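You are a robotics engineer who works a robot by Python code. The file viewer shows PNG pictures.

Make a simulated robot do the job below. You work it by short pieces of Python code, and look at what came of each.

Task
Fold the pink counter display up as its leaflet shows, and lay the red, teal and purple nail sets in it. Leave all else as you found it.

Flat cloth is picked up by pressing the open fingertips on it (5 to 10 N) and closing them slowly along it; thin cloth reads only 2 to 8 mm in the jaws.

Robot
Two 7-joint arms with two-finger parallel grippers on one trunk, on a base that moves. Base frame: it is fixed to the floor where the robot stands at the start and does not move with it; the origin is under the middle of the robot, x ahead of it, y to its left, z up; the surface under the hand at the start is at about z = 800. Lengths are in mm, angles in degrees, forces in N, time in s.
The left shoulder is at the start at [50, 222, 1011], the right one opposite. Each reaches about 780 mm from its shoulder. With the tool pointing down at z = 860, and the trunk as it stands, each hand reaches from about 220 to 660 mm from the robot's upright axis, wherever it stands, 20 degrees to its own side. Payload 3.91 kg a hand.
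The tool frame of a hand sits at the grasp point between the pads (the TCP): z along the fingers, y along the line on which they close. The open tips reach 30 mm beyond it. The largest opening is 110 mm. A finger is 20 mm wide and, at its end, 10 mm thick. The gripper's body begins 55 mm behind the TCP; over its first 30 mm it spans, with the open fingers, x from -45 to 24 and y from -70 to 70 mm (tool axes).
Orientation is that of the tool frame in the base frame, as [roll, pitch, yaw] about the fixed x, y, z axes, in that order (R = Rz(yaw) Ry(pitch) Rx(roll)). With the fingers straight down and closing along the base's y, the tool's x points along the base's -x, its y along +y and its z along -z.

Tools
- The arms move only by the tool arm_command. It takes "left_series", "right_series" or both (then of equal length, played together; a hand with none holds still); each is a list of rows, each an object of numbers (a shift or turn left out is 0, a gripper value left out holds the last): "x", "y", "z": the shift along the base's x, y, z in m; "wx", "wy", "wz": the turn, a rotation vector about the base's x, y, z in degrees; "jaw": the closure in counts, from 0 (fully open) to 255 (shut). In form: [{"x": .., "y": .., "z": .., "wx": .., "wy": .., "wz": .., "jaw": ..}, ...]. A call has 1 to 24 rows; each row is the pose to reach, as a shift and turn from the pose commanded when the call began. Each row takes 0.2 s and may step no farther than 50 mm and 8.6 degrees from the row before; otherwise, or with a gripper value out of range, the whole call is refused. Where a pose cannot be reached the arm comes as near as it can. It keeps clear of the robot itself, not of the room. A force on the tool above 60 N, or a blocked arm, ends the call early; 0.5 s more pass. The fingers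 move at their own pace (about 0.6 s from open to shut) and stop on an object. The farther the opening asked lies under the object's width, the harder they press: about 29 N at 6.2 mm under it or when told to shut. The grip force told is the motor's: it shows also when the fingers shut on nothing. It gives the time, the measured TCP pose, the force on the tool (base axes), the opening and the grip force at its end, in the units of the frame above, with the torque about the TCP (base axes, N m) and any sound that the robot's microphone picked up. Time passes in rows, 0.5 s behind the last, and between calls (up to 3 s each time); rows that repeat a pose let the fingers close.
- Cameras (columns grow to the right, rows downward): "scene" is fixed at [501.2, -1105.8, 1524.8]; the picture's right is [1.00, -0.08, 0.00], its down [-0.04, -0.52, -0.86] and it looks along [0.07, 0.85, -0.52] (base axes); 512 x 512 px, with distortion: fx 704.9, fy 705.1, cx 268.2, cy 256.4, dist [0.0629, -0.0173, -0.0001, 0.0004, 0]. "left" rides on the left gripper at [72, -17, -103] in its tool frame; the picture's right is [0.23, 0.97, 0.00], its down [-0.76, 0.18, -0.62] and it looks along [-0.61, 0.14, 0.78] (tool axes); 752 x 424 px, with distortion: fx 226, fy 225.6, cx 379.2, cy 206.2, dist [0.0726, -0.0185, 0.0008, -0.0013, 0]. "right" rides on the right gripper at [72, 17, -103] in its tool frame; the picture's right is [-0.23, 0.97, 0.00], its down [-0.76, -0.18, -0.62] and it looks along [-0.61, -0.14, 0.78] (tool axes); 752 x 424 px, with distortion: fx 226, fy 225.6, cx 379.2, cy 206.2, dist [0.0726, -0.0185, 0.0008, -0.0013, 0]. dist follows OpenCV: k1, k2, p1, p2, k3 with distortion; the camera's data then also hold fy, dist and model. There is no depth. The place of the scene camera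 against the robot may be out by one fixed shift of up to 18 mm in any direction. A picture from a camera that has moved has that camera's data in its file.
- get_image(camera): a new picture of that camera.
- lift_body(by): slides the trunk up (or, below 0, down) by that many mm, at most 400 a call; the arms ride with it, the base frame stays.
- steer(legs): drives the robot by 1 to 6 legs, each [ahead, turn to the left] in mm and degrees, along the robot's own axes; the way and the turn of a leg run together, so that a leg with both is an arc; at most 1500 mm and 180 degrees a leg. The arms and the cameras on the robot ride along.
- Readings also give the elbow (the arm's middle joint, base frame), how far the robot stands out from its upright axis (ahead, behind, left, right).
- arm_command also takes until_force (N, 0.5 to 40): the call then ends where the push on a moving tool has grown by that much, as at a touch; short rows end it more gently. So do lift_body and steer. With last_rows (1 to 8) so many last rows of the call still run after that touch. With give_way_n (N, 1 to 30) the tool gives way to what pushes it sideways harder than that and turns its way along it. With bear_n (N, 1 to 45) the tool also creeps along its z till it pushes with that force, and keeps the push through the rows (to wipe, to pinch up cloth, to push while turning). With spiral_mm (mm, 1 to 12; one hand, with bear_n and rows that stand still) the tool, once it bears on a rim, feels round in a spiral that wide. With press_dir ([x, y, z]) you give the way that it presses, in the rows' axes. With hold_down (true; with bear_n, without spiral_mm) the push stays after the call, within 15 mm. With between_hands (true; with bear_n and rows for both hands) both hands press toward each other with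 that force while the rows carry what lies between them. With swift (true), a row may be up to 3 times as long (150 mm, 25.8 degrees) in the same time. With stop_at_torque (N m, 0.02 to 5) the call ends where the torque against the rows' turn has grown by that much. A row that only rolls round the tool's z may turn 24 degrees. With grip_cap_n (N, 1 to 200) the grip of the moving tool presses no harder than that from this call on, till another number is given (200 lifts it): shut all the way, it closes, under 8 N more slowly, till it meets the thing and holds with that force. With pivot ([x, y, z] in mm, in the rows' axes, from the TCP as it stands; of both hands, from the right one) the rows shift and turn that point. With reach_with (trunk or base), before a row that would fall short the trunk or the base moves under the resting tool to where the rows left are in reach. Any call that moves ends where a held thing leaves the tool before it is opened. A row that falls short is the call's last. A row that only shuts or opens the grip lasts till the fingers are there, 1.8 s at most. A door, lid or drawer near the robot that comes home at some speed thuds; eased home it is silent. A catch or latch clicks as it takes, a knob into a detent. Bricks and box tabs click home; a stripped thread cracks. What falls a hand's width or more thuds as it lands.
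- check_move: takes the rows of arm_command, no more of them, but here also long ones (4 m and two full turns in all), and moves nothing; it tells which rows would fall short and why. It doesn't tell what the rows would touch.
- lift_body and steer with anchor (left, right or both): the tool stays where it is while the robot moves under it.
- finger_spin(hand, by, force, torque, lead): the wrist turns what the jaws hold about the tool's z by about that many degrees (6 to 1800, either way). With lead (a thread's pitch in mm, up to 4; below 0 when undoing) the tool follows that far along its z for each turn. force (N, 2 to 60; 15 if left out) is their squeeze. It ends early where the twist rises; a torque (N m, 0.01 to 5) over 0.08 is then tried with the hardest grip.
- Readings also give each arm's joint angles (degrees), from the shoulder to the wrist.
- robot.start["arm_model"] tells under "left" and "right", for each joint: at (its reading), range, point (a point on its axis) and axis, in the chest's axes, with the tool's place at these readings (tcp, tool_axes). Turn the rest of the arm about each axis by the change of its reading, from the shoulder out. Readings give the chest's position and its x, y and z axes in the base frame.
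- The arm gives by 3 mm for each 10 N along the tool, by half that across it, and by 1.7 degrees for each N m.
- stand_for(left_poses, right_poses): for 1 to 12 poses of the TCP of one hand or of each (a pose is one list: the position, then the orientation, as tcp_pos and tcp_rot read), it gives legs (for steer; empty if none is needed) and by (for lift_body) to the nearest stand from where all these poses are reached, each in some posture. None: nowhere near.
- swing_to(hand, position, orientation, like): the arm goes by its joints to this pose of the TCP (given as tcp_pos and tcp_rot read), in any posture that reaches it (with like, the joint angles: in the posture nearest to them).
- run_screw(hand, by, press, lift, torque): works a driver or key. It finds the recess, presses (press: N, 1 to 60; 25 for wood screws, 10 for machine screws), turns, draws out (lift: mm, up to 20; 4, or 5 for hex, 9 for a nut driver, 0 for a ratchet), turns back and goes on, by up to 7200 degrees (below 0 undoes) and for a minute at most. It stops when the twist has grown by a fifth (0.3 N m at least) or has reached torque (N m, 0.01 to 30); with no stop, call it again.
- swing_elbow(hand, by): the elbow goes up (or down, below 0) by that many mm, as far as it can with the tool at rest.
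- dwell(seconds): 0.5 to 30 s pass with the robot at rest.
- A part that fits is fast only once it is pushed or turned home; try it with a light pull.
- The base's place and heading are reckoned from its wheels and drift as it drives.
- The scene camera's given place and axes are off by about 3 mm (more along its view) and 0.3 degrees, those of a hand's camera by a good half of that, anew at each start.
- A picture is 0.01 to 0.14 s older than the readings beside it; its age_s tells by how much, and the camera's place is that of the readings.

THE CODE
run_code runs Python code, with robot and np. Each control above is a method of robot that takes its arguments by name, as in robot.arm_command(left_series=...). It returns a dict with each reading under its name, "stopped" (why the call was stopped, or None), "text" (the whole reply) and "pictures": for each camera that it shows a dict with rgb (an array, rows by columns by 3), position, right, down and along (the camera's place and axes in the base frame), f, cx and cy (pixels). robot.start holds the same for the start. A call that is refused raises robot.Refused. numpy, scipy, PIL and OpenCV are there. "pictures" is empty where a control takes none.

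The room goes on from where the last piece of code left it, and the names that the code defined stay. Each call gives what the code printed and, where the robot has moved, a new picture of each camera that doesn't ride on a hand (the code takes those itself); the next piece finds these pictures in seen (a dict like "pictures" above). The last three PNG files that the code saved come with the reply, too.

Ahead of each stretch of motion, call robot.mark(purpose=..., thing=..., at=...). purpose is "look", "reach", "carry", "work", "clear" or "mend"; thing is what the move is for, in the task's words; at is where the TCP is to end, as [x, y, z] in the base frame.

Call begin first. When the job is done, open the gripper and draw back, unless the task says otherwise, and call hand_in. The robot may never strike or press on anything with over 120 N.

Request:
begin()

```text
The code runs in /workdir/runs/start0.
time: 0.0
left_tcp_pos: [375.7, 305.4, 937.3]
left_tcp_rot: [180.0, 0.0, -179.9]
left_force: [-0.6, 0.2, 0.3]
left_torque: [0.02, -0.01, 0.0]
left_grip_width: 110.2
left_grasp_force: 0.0
left_joint angles: [82.0, 65.6, -56.7, 113.4, 97.7, -115.2, 48.6]
left_elbow: [187.2, 485.7, 1002.0]
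right_tcp_pos: [402.3, -24.6, 993.0]
right_tcp_rot: [-180.0, 0.0, -180.0]
right_force: [-0.1, -1.1, 0.4]
right_torque: [0.0, 0.01, 0.0]
right_grip_width: 110.3
right_grasp_force: 0.0
right_joint angles: [97.6, 14.0, -66.4, 90.8, -81.4, 115.2, -99.7]
right_elbow: [340.5, -275.7, 1056.2]
trunk travel left (down, up): [-253.0, 230.0]
robot x, y, heading: [2.5, 3.4, -0.2]
stands out: [448.0, 293.0, 556.0, 342.0]
chest position: [0.6, -0.0, 1011.0]
chest axes: [[1.0, 0.0, 0.0], [0.0, 1.0, 0.0], [0.0, 0.0, 1.0]]
at 0 s; pictures: scene
```

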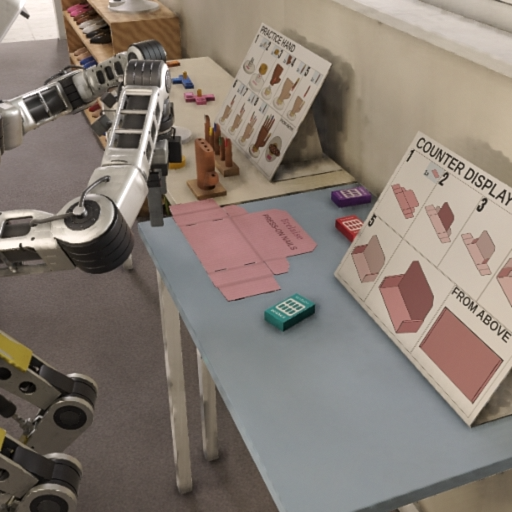

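```python
from PIL import Image
import cv2
print(robot.start.keys())
print(robot.start['arm_model'])
def save(p,name,s=1):
    im=Image.fromarray(p['rgb'])
    if s!=1: im=im.resize((int(im.width*s),int(im.height*s)),Image.LANCZOS)
    im.save(name)
P={}
for c in ['scene','left','right']:
    r=robot.get_image(camera=c)
    P[c]=r['pictures'][c]
    print({k:v for k,v in P[c].items() if k!='rgb'})
    save(P[c],c+'.png',2)
```

```text
dict_keys(['stopped', 'text', 'time', 'left_tcp_pos', 'left_tcp_rot', 'left_force', 'left_torque', 'left_grip_width', 'left_grasp_force', 'left_joint angles', 'left_elbow', 'right_tcp_pos', 'right_tcp_rot', 'right_force', 'right_torque', 'right_grip_width', 'right_grasp_force', 'right_joint angles', 'right_elbow', 'trunk travel left (down, up)', 'robot x, y, heading', 'stands out', 'chest position', 'chest axes', 'pictures', 'arm_model'])
{'left': {'at': [82.01, 65.56, -56.67, 113.42, 97.72, -115.17, 48.61], 'range': [[-66.0, 170.0], [-23.0, 147.0], [-147.0, 147.0], [2.0, 144.0], [-164.0, 164.0], [-115.0, 115.0], [-172.0, 172.0]], 'point': [[50.0, 157.8, 0.0], [50.0, 222.2, 0.0], [86.6, 303.5, -5.1], [188.5, 486.3, -8.3], [257.8, 437.7, 33.3], [375.0, 304.7, 116.5], [375.0, 304.7, 61.5]], 'axis': [[0.0, -1.0, 0.0], [0.139, 0.0, 0.9903], [-0.4097, -0.9104, 0.0575], [0.3793, -0.2273, -0.8969], [-0.5985, 0.679, -0.4252], [-0.7502, -0.6612, 0.0], [0.0001, 0.0, 1.0]], 'slides': [False, False, False, False, False, False, False], 'tcp': [375.0, 304.7, -73.5], 'tool_axes': [[-1.0, -0.0001, 0.0001], [-0.0001, 1.0, 0.0], [-0.0001, 0.0, -1.0]]}, 'right': {'at': [97.63, 14.01, -66.36, 90.82, -81.43, 115.15, -99.71], 'range': [[-66.0, 170.0], [-23.0, 147.0], [-147.0, 147.0], [2.0, 144.0], [-164.0, 164.0], [-115.0, 115.0], [-172.0, 172.0]], 'point': [[50.0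, -157.8, 0.0], [50.0, -222.2, 0.0], [135.9, -243.8, 11.5], [339.5, -276.5, 46.9], [372.9, -198.9, 88.7], [402.8, -24.1, 172.0], [402.8, -24.1, 117.0]], 'axis': [[0.0, -1.0, 0.0], [0.1327, 0.0, -0.9912], [0.9617, -0.242, 0.1288], [-0.2178, -0.3891, 0.8951], [0.1527, 0.8922, 0.425], [-0.9857, 0.1687, -0.0001], [0.0001, 0.0, -1.0]], 'slides': [False, False, False, False, False, False, False], 'tcp': [402.8, -24.1, -18.0], 'tool_axes': [[-1.0, 0.0, -0.0001], [0.0, 1.0, 0.0], [0.0001, 0.0, -1.0]]}}
{'position': array([  501.2, -1105.8,  1524.8]), 'right': array([ 0.9965, -0.0837,  0.    ]), 'down': array([-0.0433, -0.5161, -0.8554]), 'along': array([ 0.0716,  0.8524, -0.5179]), 'f': 704.9, 'cx': 268.2, 'cy': 256.4, 'fy': 705.1, 'dist': array([ 0.0629, -0.0173, -0.0001,  0.0004,  0.    ]), 'model': 'radial', 'age_s': 0.04}
{'position': array([ 303. ,  288.7, 1040.6]), 'right': array([-2.275e-01,  9.738e-01, -4.000e-04]), 'down': array([0.7611, 0.178 , 0.6236]), 'along': array([ 0.6073,  0.1416, -0.7817]), 'f': 226.0, 'cx': 379.2, 'cy': 206.2, 'fy': 225.6, 'dist': array([ 0.0726, -0.0185,  0.0008, -0.0013,  0.    ]), 'model': 'radial', 'age_s': 0.04}
{'position': array([ 331.8,   -8. , 1096.3]), 'right': array([ 0.229 ,  0.9734, -0.0019]), 'down': array([ 0.7608, -0.1777,  0.6243]), 'along': array([ 0.6074, -0.1444, -0.7812]), 'f': 226.0, 'cx': 379.2, 'cy': 206.2, 'fy': 225.6, 'dist': array([ 0.0726, -0.0185,  0.0008, -0.0013,  0.    ]), 'model': 'radial', 'age_s': 0.031}
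at 0 s; pictures: scene.png, left.png, right.png
```

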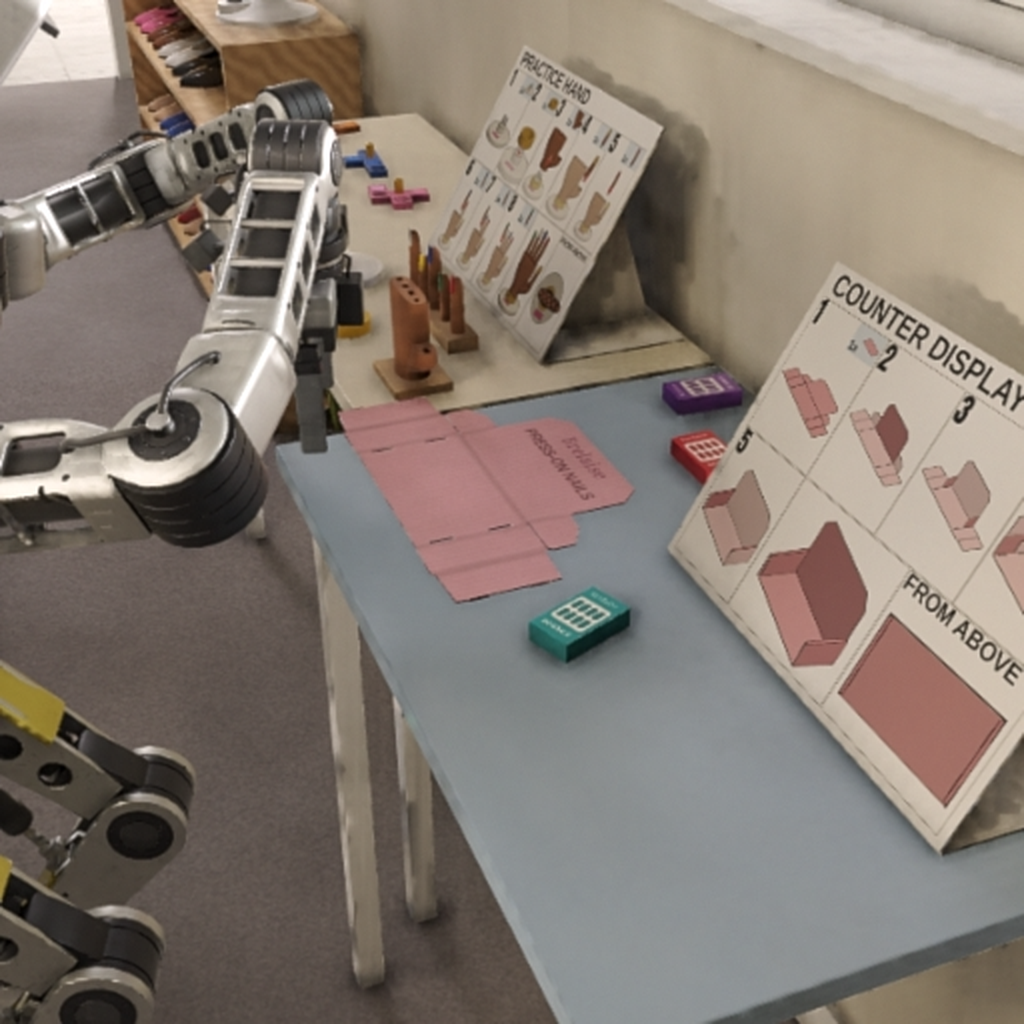

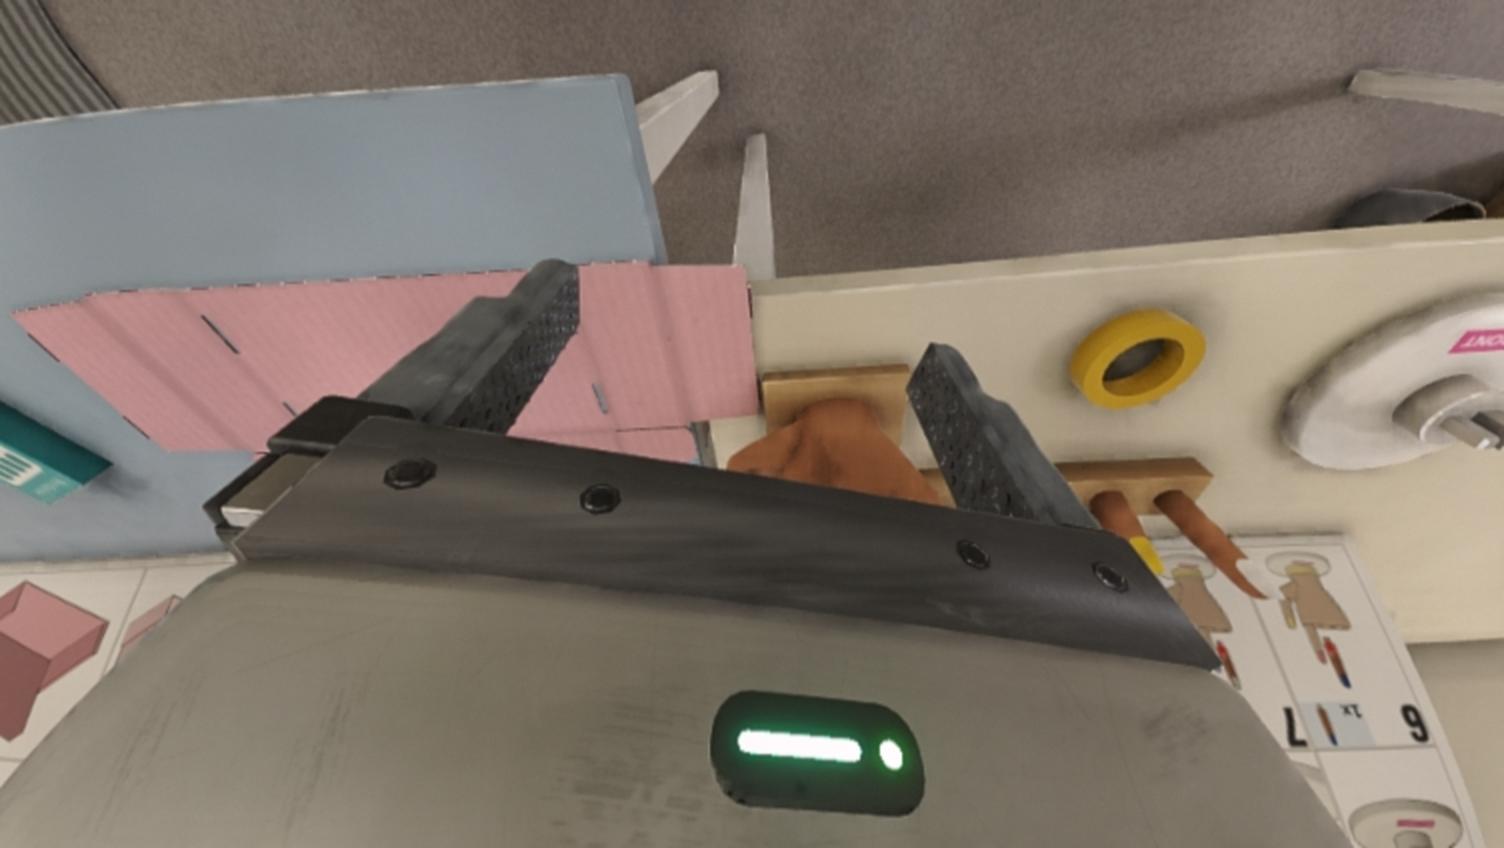

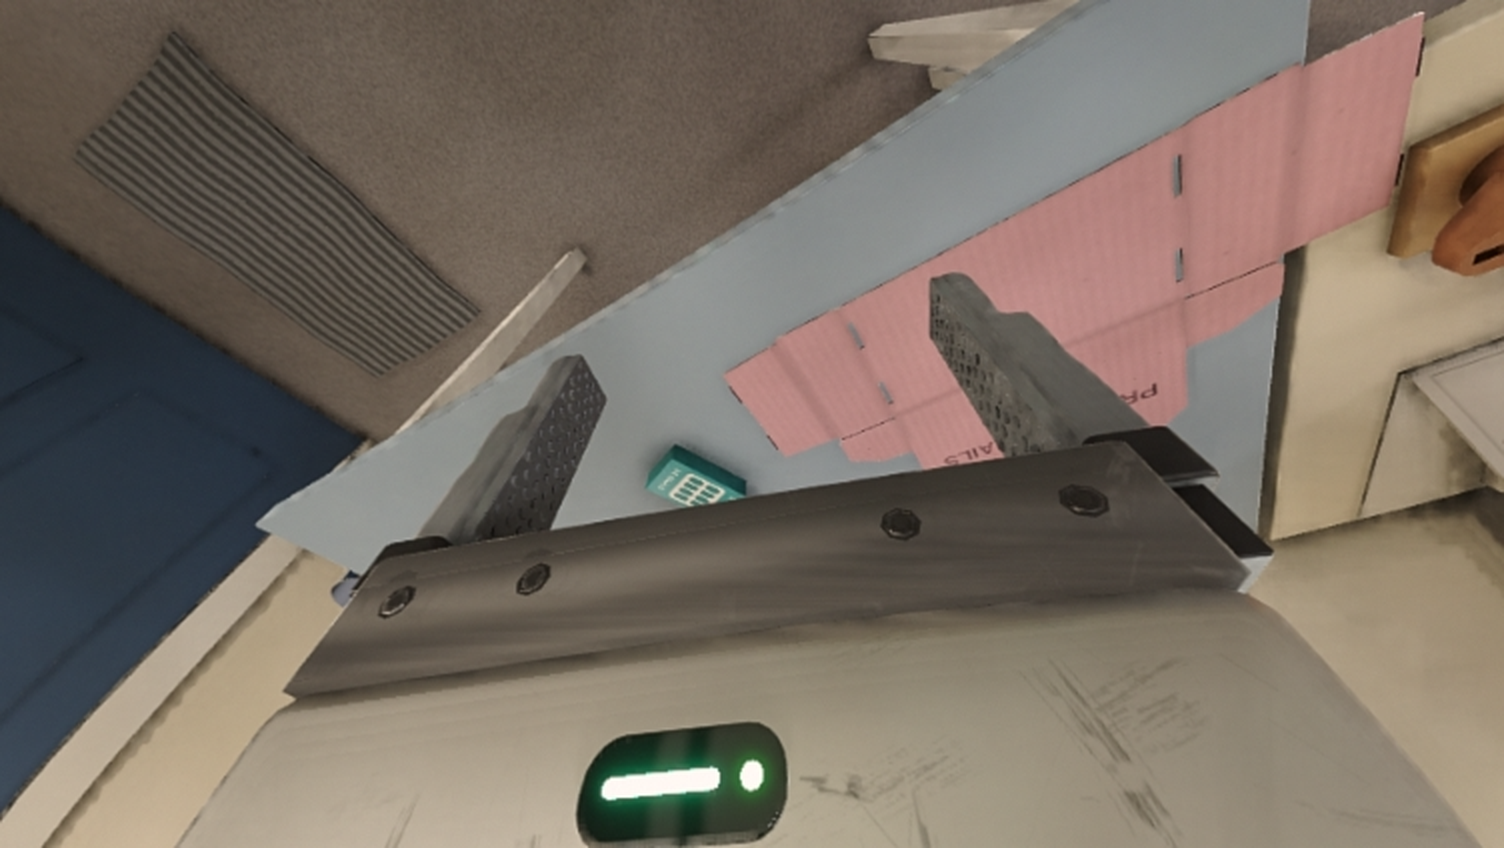

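```python
def Rm(p): return np.array([p['right'],p['down'],p['along']])
def Km(p): return np.array([[p['f'],0,p['cx']],[0,p.get('fy',p['f']),p['cy']],[0,0,1.]])
def proj(p,X):
    X=np.asarray(X,float); sh=X.shape[:-1]
    c=(X.reshape(-1,3)-p['position'])@Rm(p).T
    x=c[:,0]/c[:,2]; y=c[:,1]/c[:,2]
    k1,k2,p1,p2,k3=p['dist']; r2=x*x+y*y
    d=1+k1*r2+k2*r2*r2+k3*r2**3
    xd=x*d+2*p1*x*y+p2*(r2+2*x*x); yd=y*d+p1*(r2+2*y*y)+2*p2*x*y
    u=p['f']*xd+p['cx']; v=p['fy']*yd+p['cy']
    bad=(c[:,2]<=0)|(r2>4.3)
    u[bad]=-1e4; v[bad]=-1e4
    return np.stack([u,v],-1).reshape(sh+(2,))
def ray(p,uv):
    n=cv2.undistortPointsIter(np.array([[uv]],float),Km(p),np.array(p['dist']),None,None,(3,100,1e-9))[0,0]
    d=np.array([n[0],n[1],1.])@Rm(p); return d/np.linalg.norm(d)
def onz(p,uv,z):
    d=ray(p,uv); o=np.array(p['position']); return o+d*(z-o[2])/d[2]
def tri(obs):
    A=np.zeros((3,3)); b=np.zeros(3)
    for p,uv in obs:
        d=ray(p,uv); M=np.eye(3)-np.outer(d,d); A+=M; b+=M@p['position']
    X=np.linalg.solve(A,b)
    return X,[round(float(np.linalg.norm(proj(p,X)-np.array(uv))),1) for p,uv in obs]
def planeview(p,o,ex,ey,w,h,s=2):
    u,v=np.meshgrid(np.arange(int(w*s))/s,np.arange(int(h*s))/s)
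    X=np.array(o)+u[...,None]*np.array(ex)+v[...,None]*np.array(ey)
    uv=proj(p,X).astype(np.float32)
    return cv2.remap(p['rgb'],uv[...,0],uv[...,1],cv2.INTER_CUBIC)
def top(p,z,x0=330,x1=850,y0=-250,y1=400,s=2,grid=50):
    # robot view: up=+x, left=+y
    im=planeview(p,[x1,y1,z],[0,-1,0],[-1,0,0],y1-y0,x1-x0,s).copy()
    if grid:
        for x in range(int(np.ceil(x0/grid))*grid,int(x1),grid):
            for y in range(int(np.ceil(y0/grid))*grid,int(y1),grid):
                c=(int((y1-y)*s),int((x1-x)*s)); cv2.drawMarker(im,c,(255,255,0),cv2.MARKER_CROSS,7,1)
            cv2.putText(im,str(x),(2,int((x1-x)*s)),0,0.45,(0,0,255),1)
        for y in range(int(np.ceil(y0/grid))*grid,int(y1),grid):
            cv2.putText(im,str(y),(int((y1-y)*s)-10,12),0,0.45,(0,0,255),1)
    return im
def crop(p,x0,y0,x1,y1,s,name):
    im=Image.fromarray(p['rgb'][y0:y1,x0:x1]); im=im.resize((im.width*s,im.height*s),Image.BICUBIC); im.save(name)
print(tri([(P['left'],(15/2,313/2)),(P['right'],(725/2,376/2)),(P['scene'],(457/2,602/2))]))
print(tri([(P['left'],(15/2,313/2)),(P['right'],(725/2,376/2))]))
print(tri([(P['left'],(746/2,265/2)),(P['right'],(1423/2,13/2))]))
print(tri([(P['left'],(601/2,398/2)),(P['right'],(1179/2,265/2))]))
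print(tri([(P['left'],(220/2,334/2)),(P['right'],(856/2,335/2))]))
print(tri([(P['left'],(220/2,334/2)),(P['right'],(856/2,335/2)),(P['scene'],(440/2,541/2))]))
crop(P['scene'],325,125,512,435,5,'a.png')
crop(P['scene'],160,180,330,315,7,'b.png')
```

```text
(array([515.00453692, -75.51543071, 806.02279719]), [5.1, 2.0, 2.2])
(array([517.6380358 , -80.1695661 , 799.55206371]), [2.4, 1.7])
(array([396.00123252, 303.27384085, 796.32369239]), [1.9, 2.1])
(array([505.12668555, 228.20804567, 797.91964446]), [1.0, 1.1])
(array([505.07824431,  23.32395792, 800.76129852]), [1.5, 1.2])
(array([502.99884681,  25.95557249, 806.46095365]), [4.0, 2.1, 2.0])
at 0 s; pictures: a.png, b.png
```

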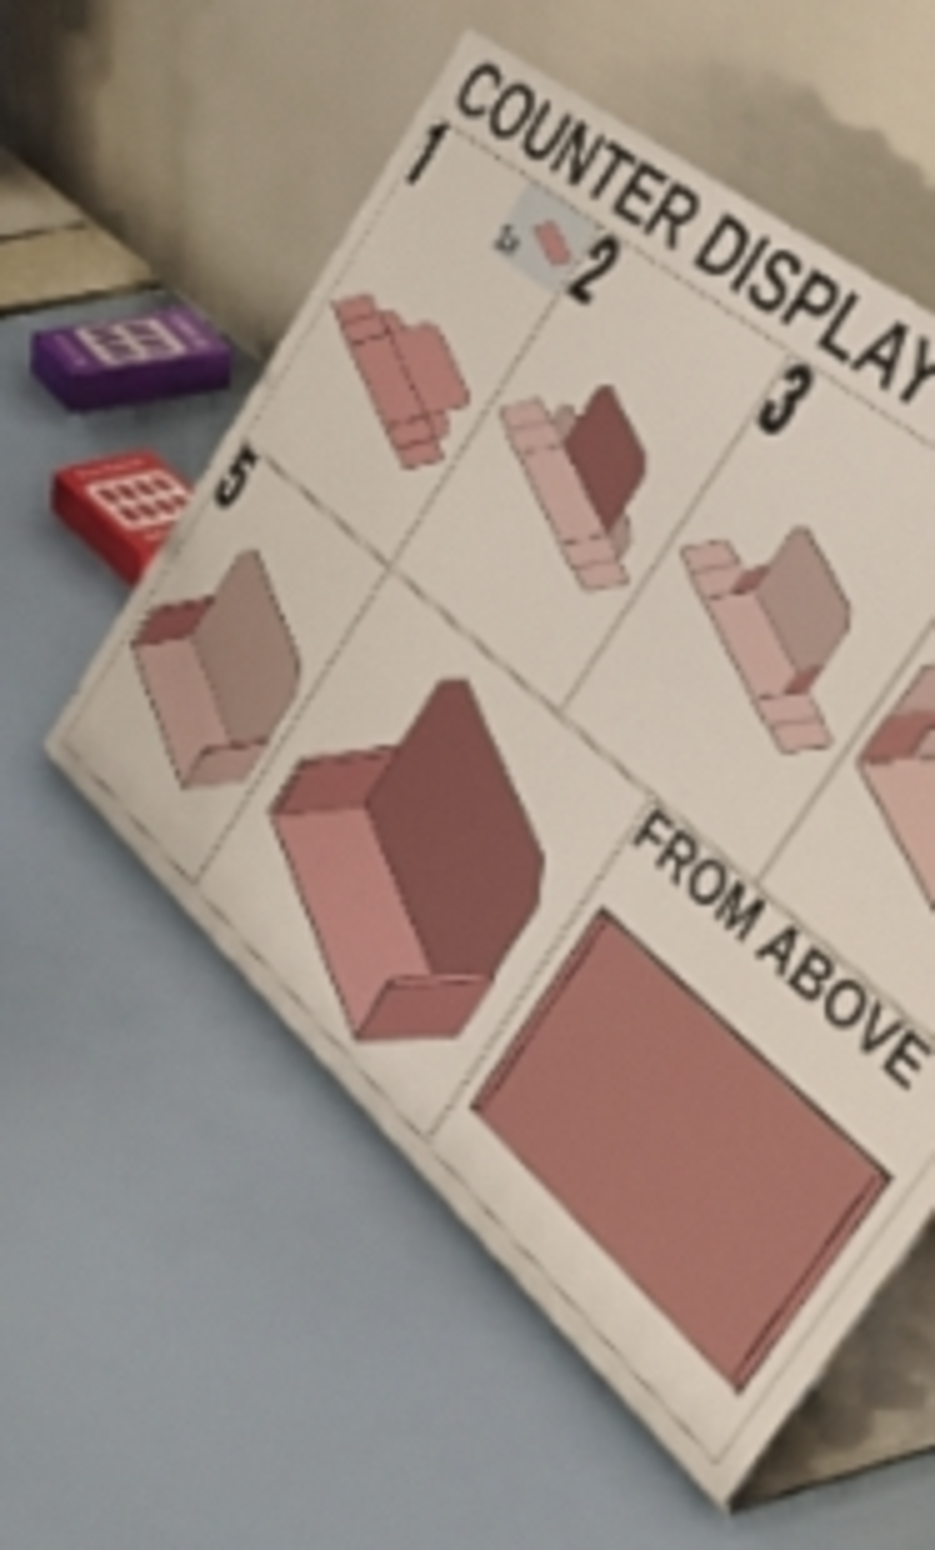

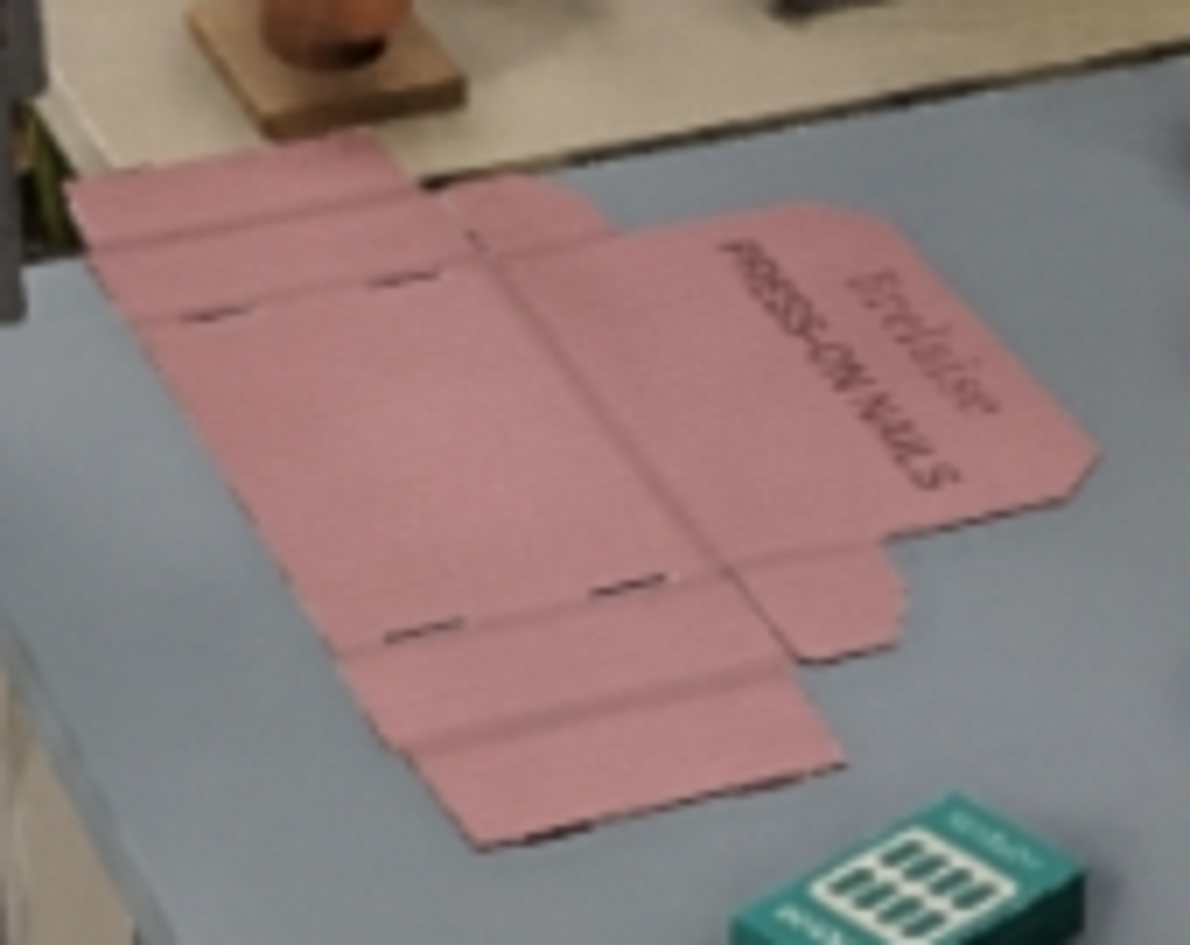

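```python
for c in P:
    Image.fromarray(top(P[c],800,330,900,-250,400,2)).save('t_'+c+'.png')
```

```text
at 0 s; pictures: t_scene.png, t_left.png, t_right.png
```

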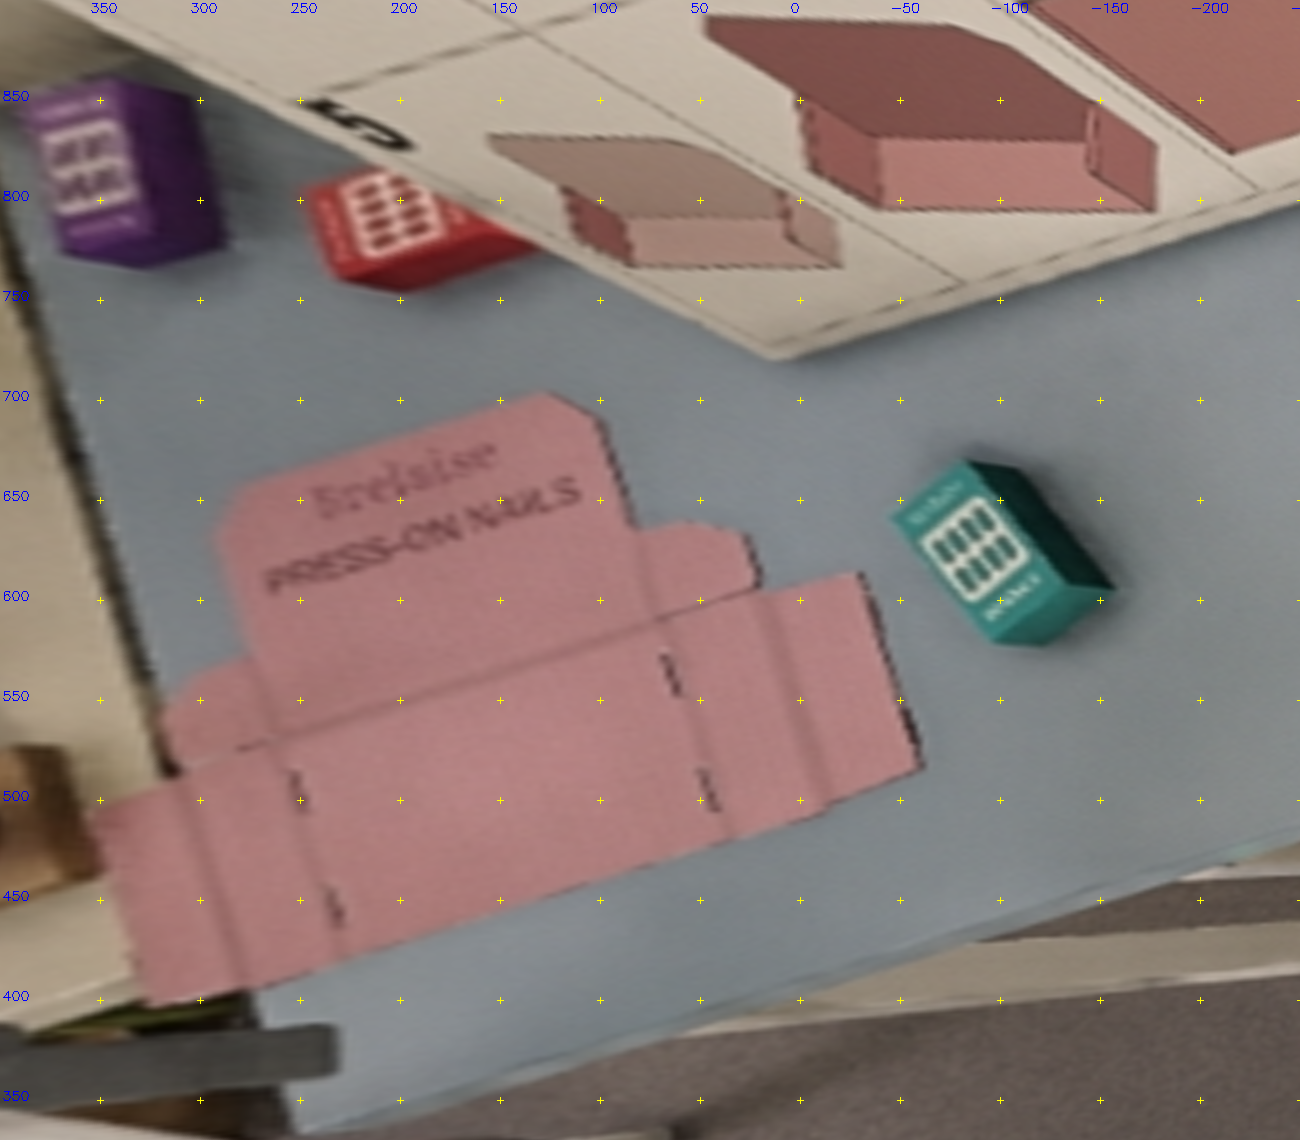

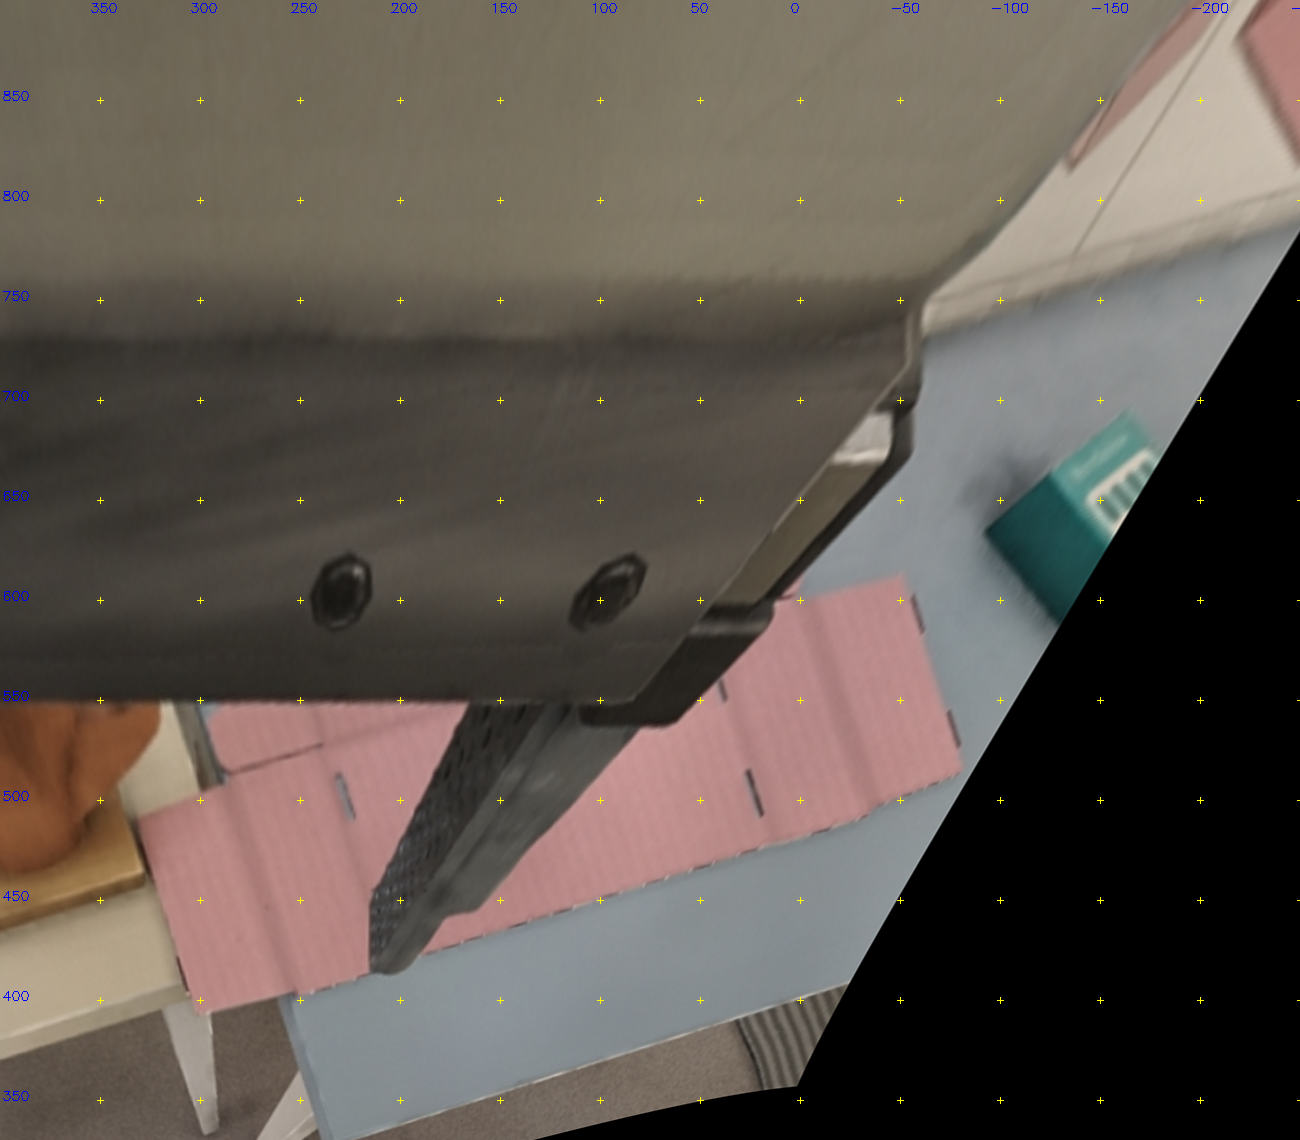

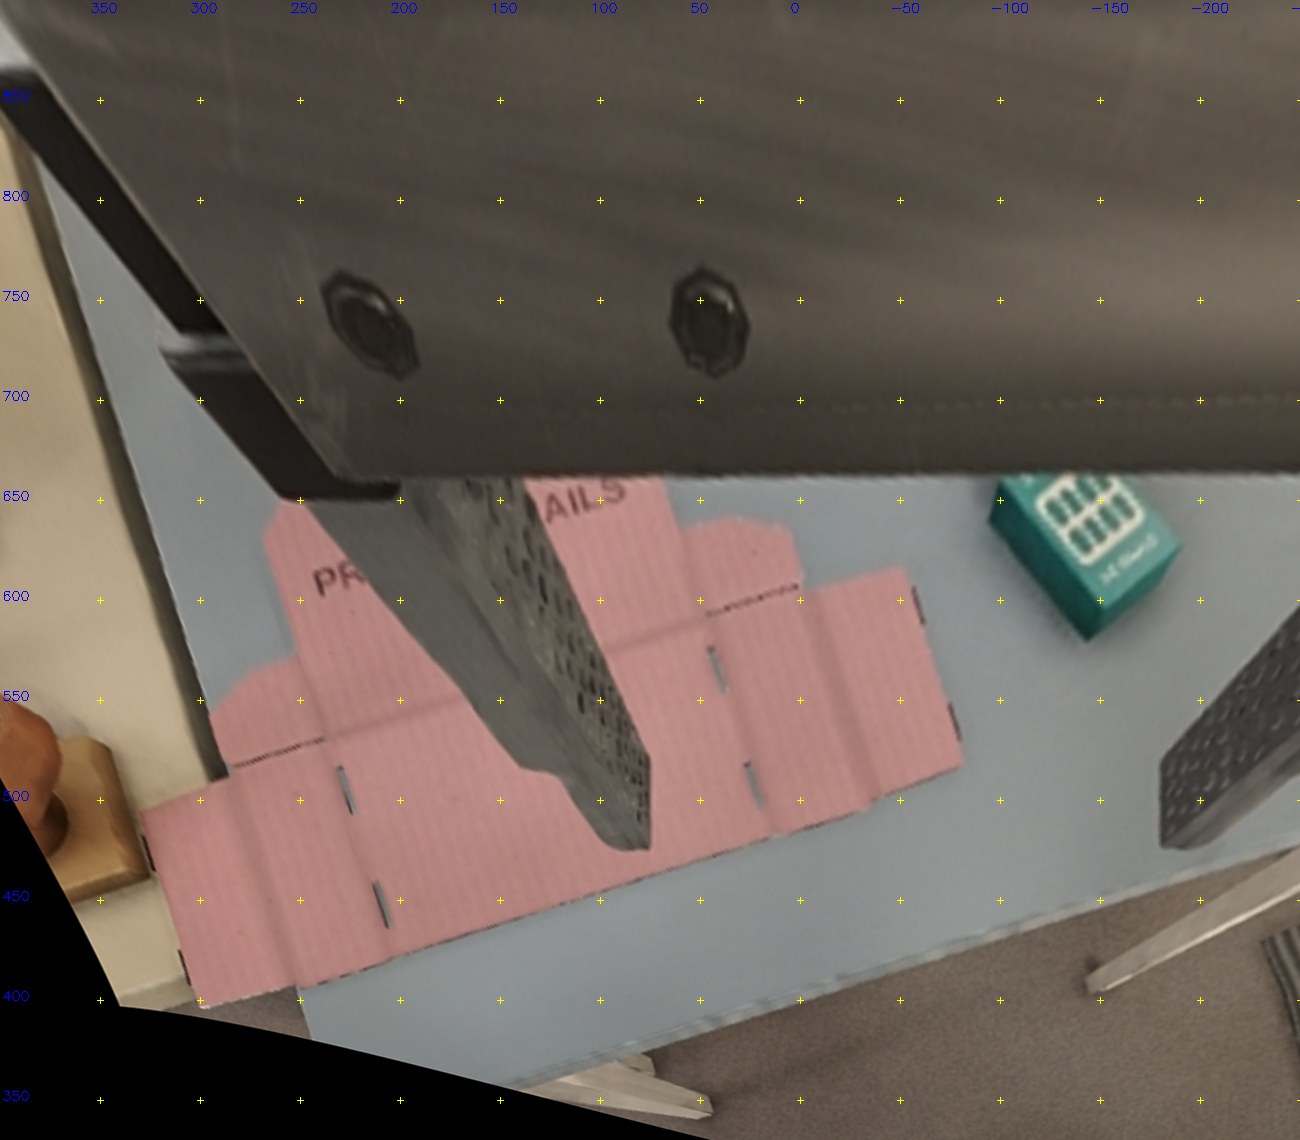

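```python
class Fr:
    def __init__(s,o,yaw):
        s.o=np.array(o,float); s.yaw=yaw; a=np.radians(yaw)
        s.R=np.array([[np.cos(a),-np.sin(a),0],[np.sin(a),np.cos(a),0],[0,0,1]])
    def w(s,p): return s.o+np.asarray(p,float)@s.R.T
    def l(s,p): return (np.asarray(p,float)-s.o)@s.R
B=Fr([505.5,124.5,800],16.5)
def topB(p,z=0,u0=-140,u1=200,v0=-230,v1=290,s=3,grid=50,F=None):
    F=F or B
    im=planeview(p,F.w([u1,v1,z]),-F.R[:,1],-F.R[:,0],v1-v0,u1-u0,s).copy()
    for x in range(int(np.ceil(u0/grid))*grid,int(u1),grid):
        for y in range(int(np.ceil(v0/grid))*grid,int(v1),grid):
            c=(int((v1-y)*s),int((u1-x)*s)); cv2.drawMarker(im,c,(255,255,0),cv2.MARKER_CROSS,7,1)
        cv2.putText(im,str(x),(2,int((u1-x)*s)),0,0.45,(0,0,255),1)
    for y in range(int(np.ceil(v0/grid))*grid,int(v1),grid):
        cv2.putText(im,str(y),(int((v1-y)*s)-10,12),0,0.45,(0,0,255),1)
    return im
def avg(cam,n=8):
    ps=[robot.get_image(camera=cam)['pictures'][cam] for _ in range(n)]
    p=dict(ps[-1]); p['rgb']=np.mean([q['rgb'] for q in ps],0).round().astype(np.uint8); return p
P0={c:avg(c,4) for c in P}
Image.fromarray(topB(P0['right'])).save('a.png')
Image.fromarray(topB(P0['left'])).save('b.png')
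a=np.hstack([P0['right']['rgb'][120:280,200:330],P0['right']['rgb'][120:280,450:580]])
Image.fromarray(a).resize((260*6,160*6),Image.BICUBIC).save('c.png')
```

```text
at 0 s; pictures: a.png, b.png, c.png
```

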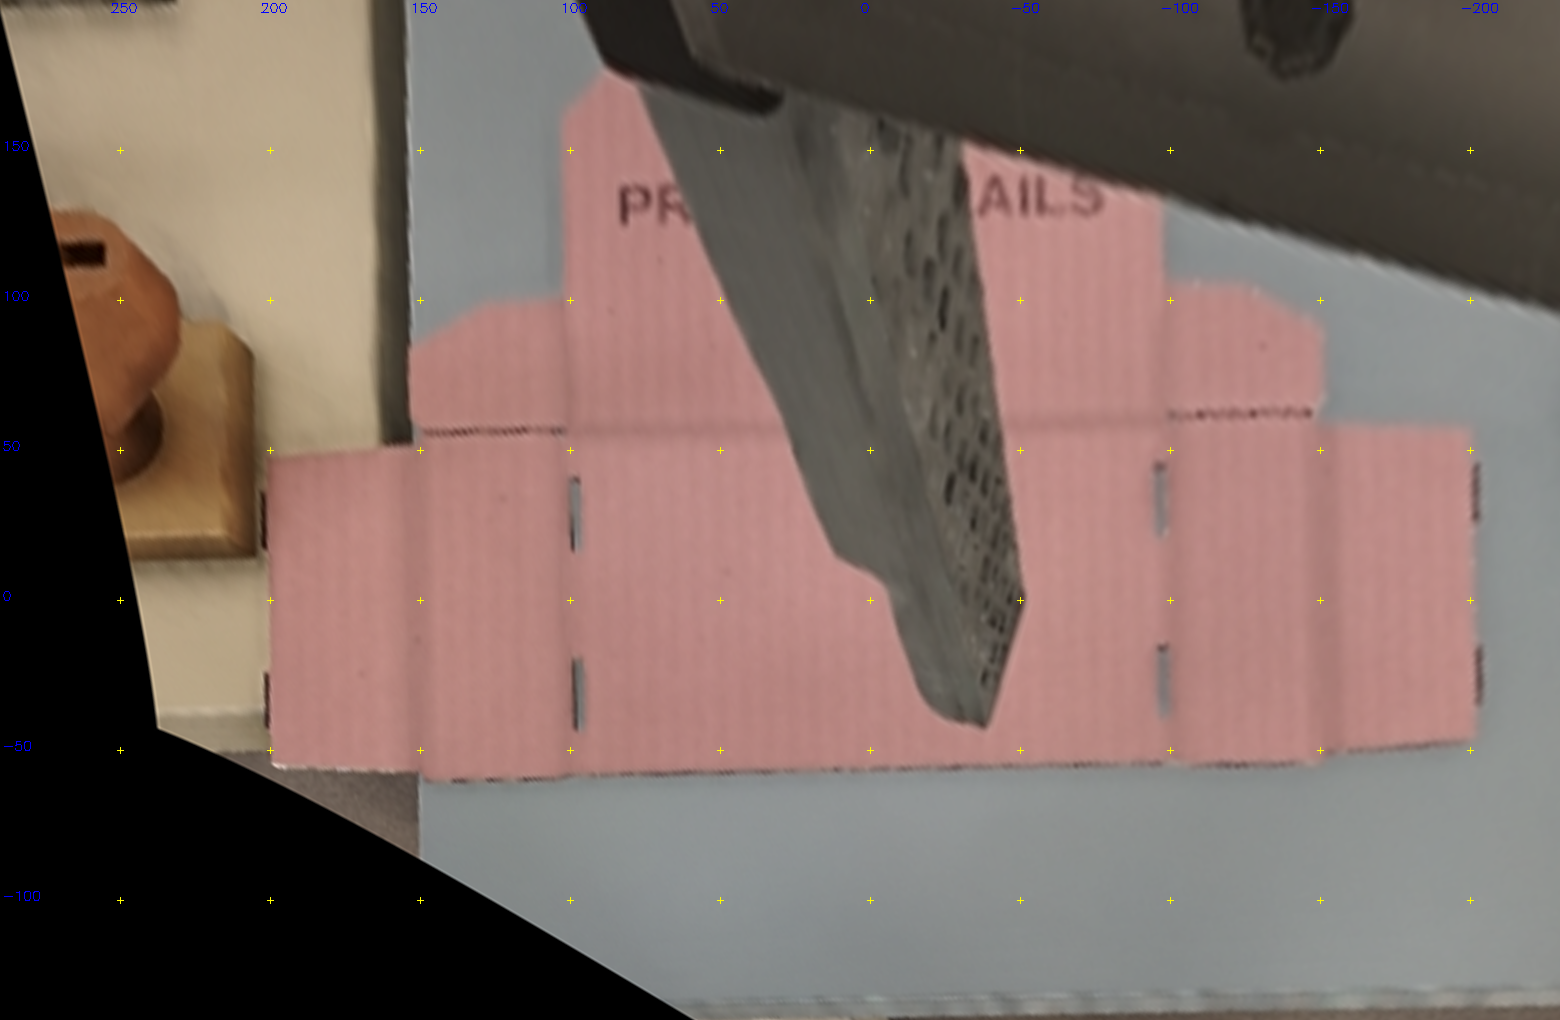

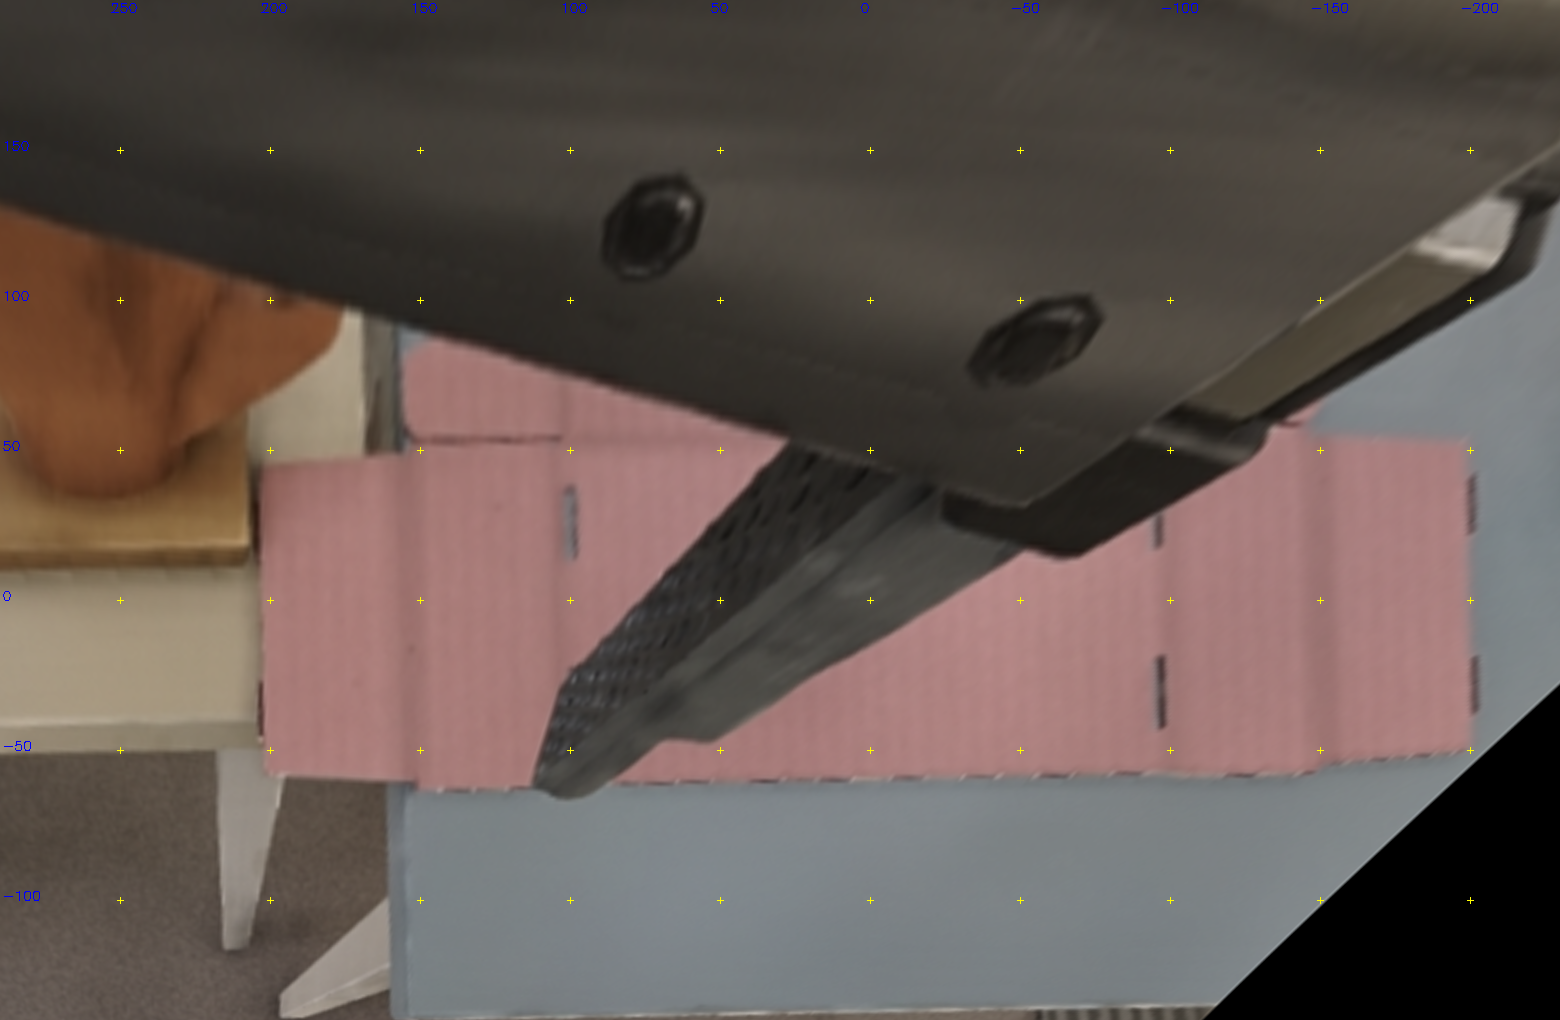

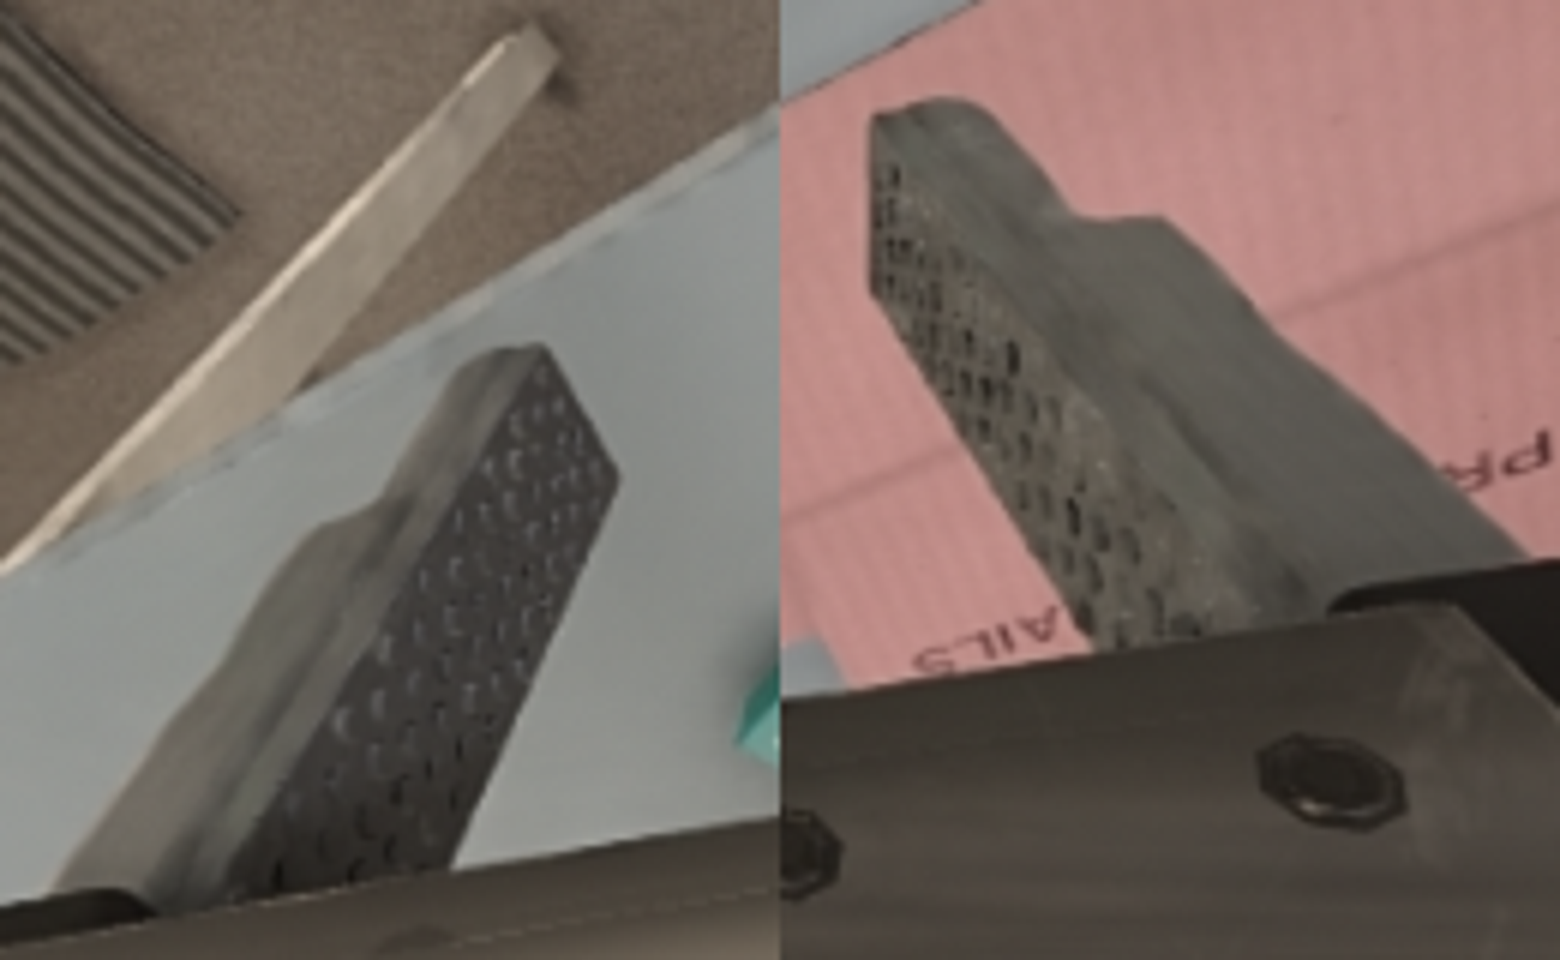

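```python
from scipy.optimize import least_squares
from scipy.spatial.transform import Rotation as Rot
B=Fr(B.w([-1,1.3,0]),17.6)
print(B.o)
def c7(x,y): return ((x+.5)/7-.5+160,(y+.5)/7-.5+180)
pts=[((-52,-201,0),c7(478,851)),((52,-201,0),c7(846,765)),((-52,201,0),c7(66,184)),
     ((-30,-97.5,0),c7(425,630)),((30,-97.5,0),c7(630,586)),((-30,97.5,0),c7(217,313)),((30,97.5,0),c7(404,279))]
def fixs(p,x=None):
    x=SX if x is None else x
    q=dict(p); R=Rot.from_rotvec(np.radians(x[3:])).as_matrix()
    q['position']=np.array(p['position'])+x[:3]
    for k in ['right','down','along']: q[k]=R@p[k]
    return q
def res(x):
    q=fixs(P0['scene'],x)
    return np.concatenate([(proj(q,B.w(a))-np.array(b))/0.4 for a,b in pts]+[x[:3]/10,x[3:]/0.3])
s=least_squares(res,np.zeros(6)); SX=s.x; print(SX.round(2),(s.fun*0.4).round(1))
S0=fixs(P0['scene'])
Image.fromarray(topB(S0,0,-140,420,-350,300,2)).save('a.png')
Image.fromarray(topB(S0,20,-40,420,-370,220,2.5)).save('b.png')
crop(P0['scene'],250,170,400,340,7,'c.png')
```

```text
[504.17196032 125.46245031 800.        ]
[ 4.590e+00 -1.877e+01  3.420e+00 -1.900e-01  1.000e-02  2.600e-01] [-0.4 -0.2  0.3 -0.2 -0.9 -0.2  0.2  0.2  0.   0.3  0.4  0.2  0.3  0.
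  0.2 -0.8  0.1 -0.3  0.   0.3]
at 0 s; pictures: a.png, b.png, c.png
```

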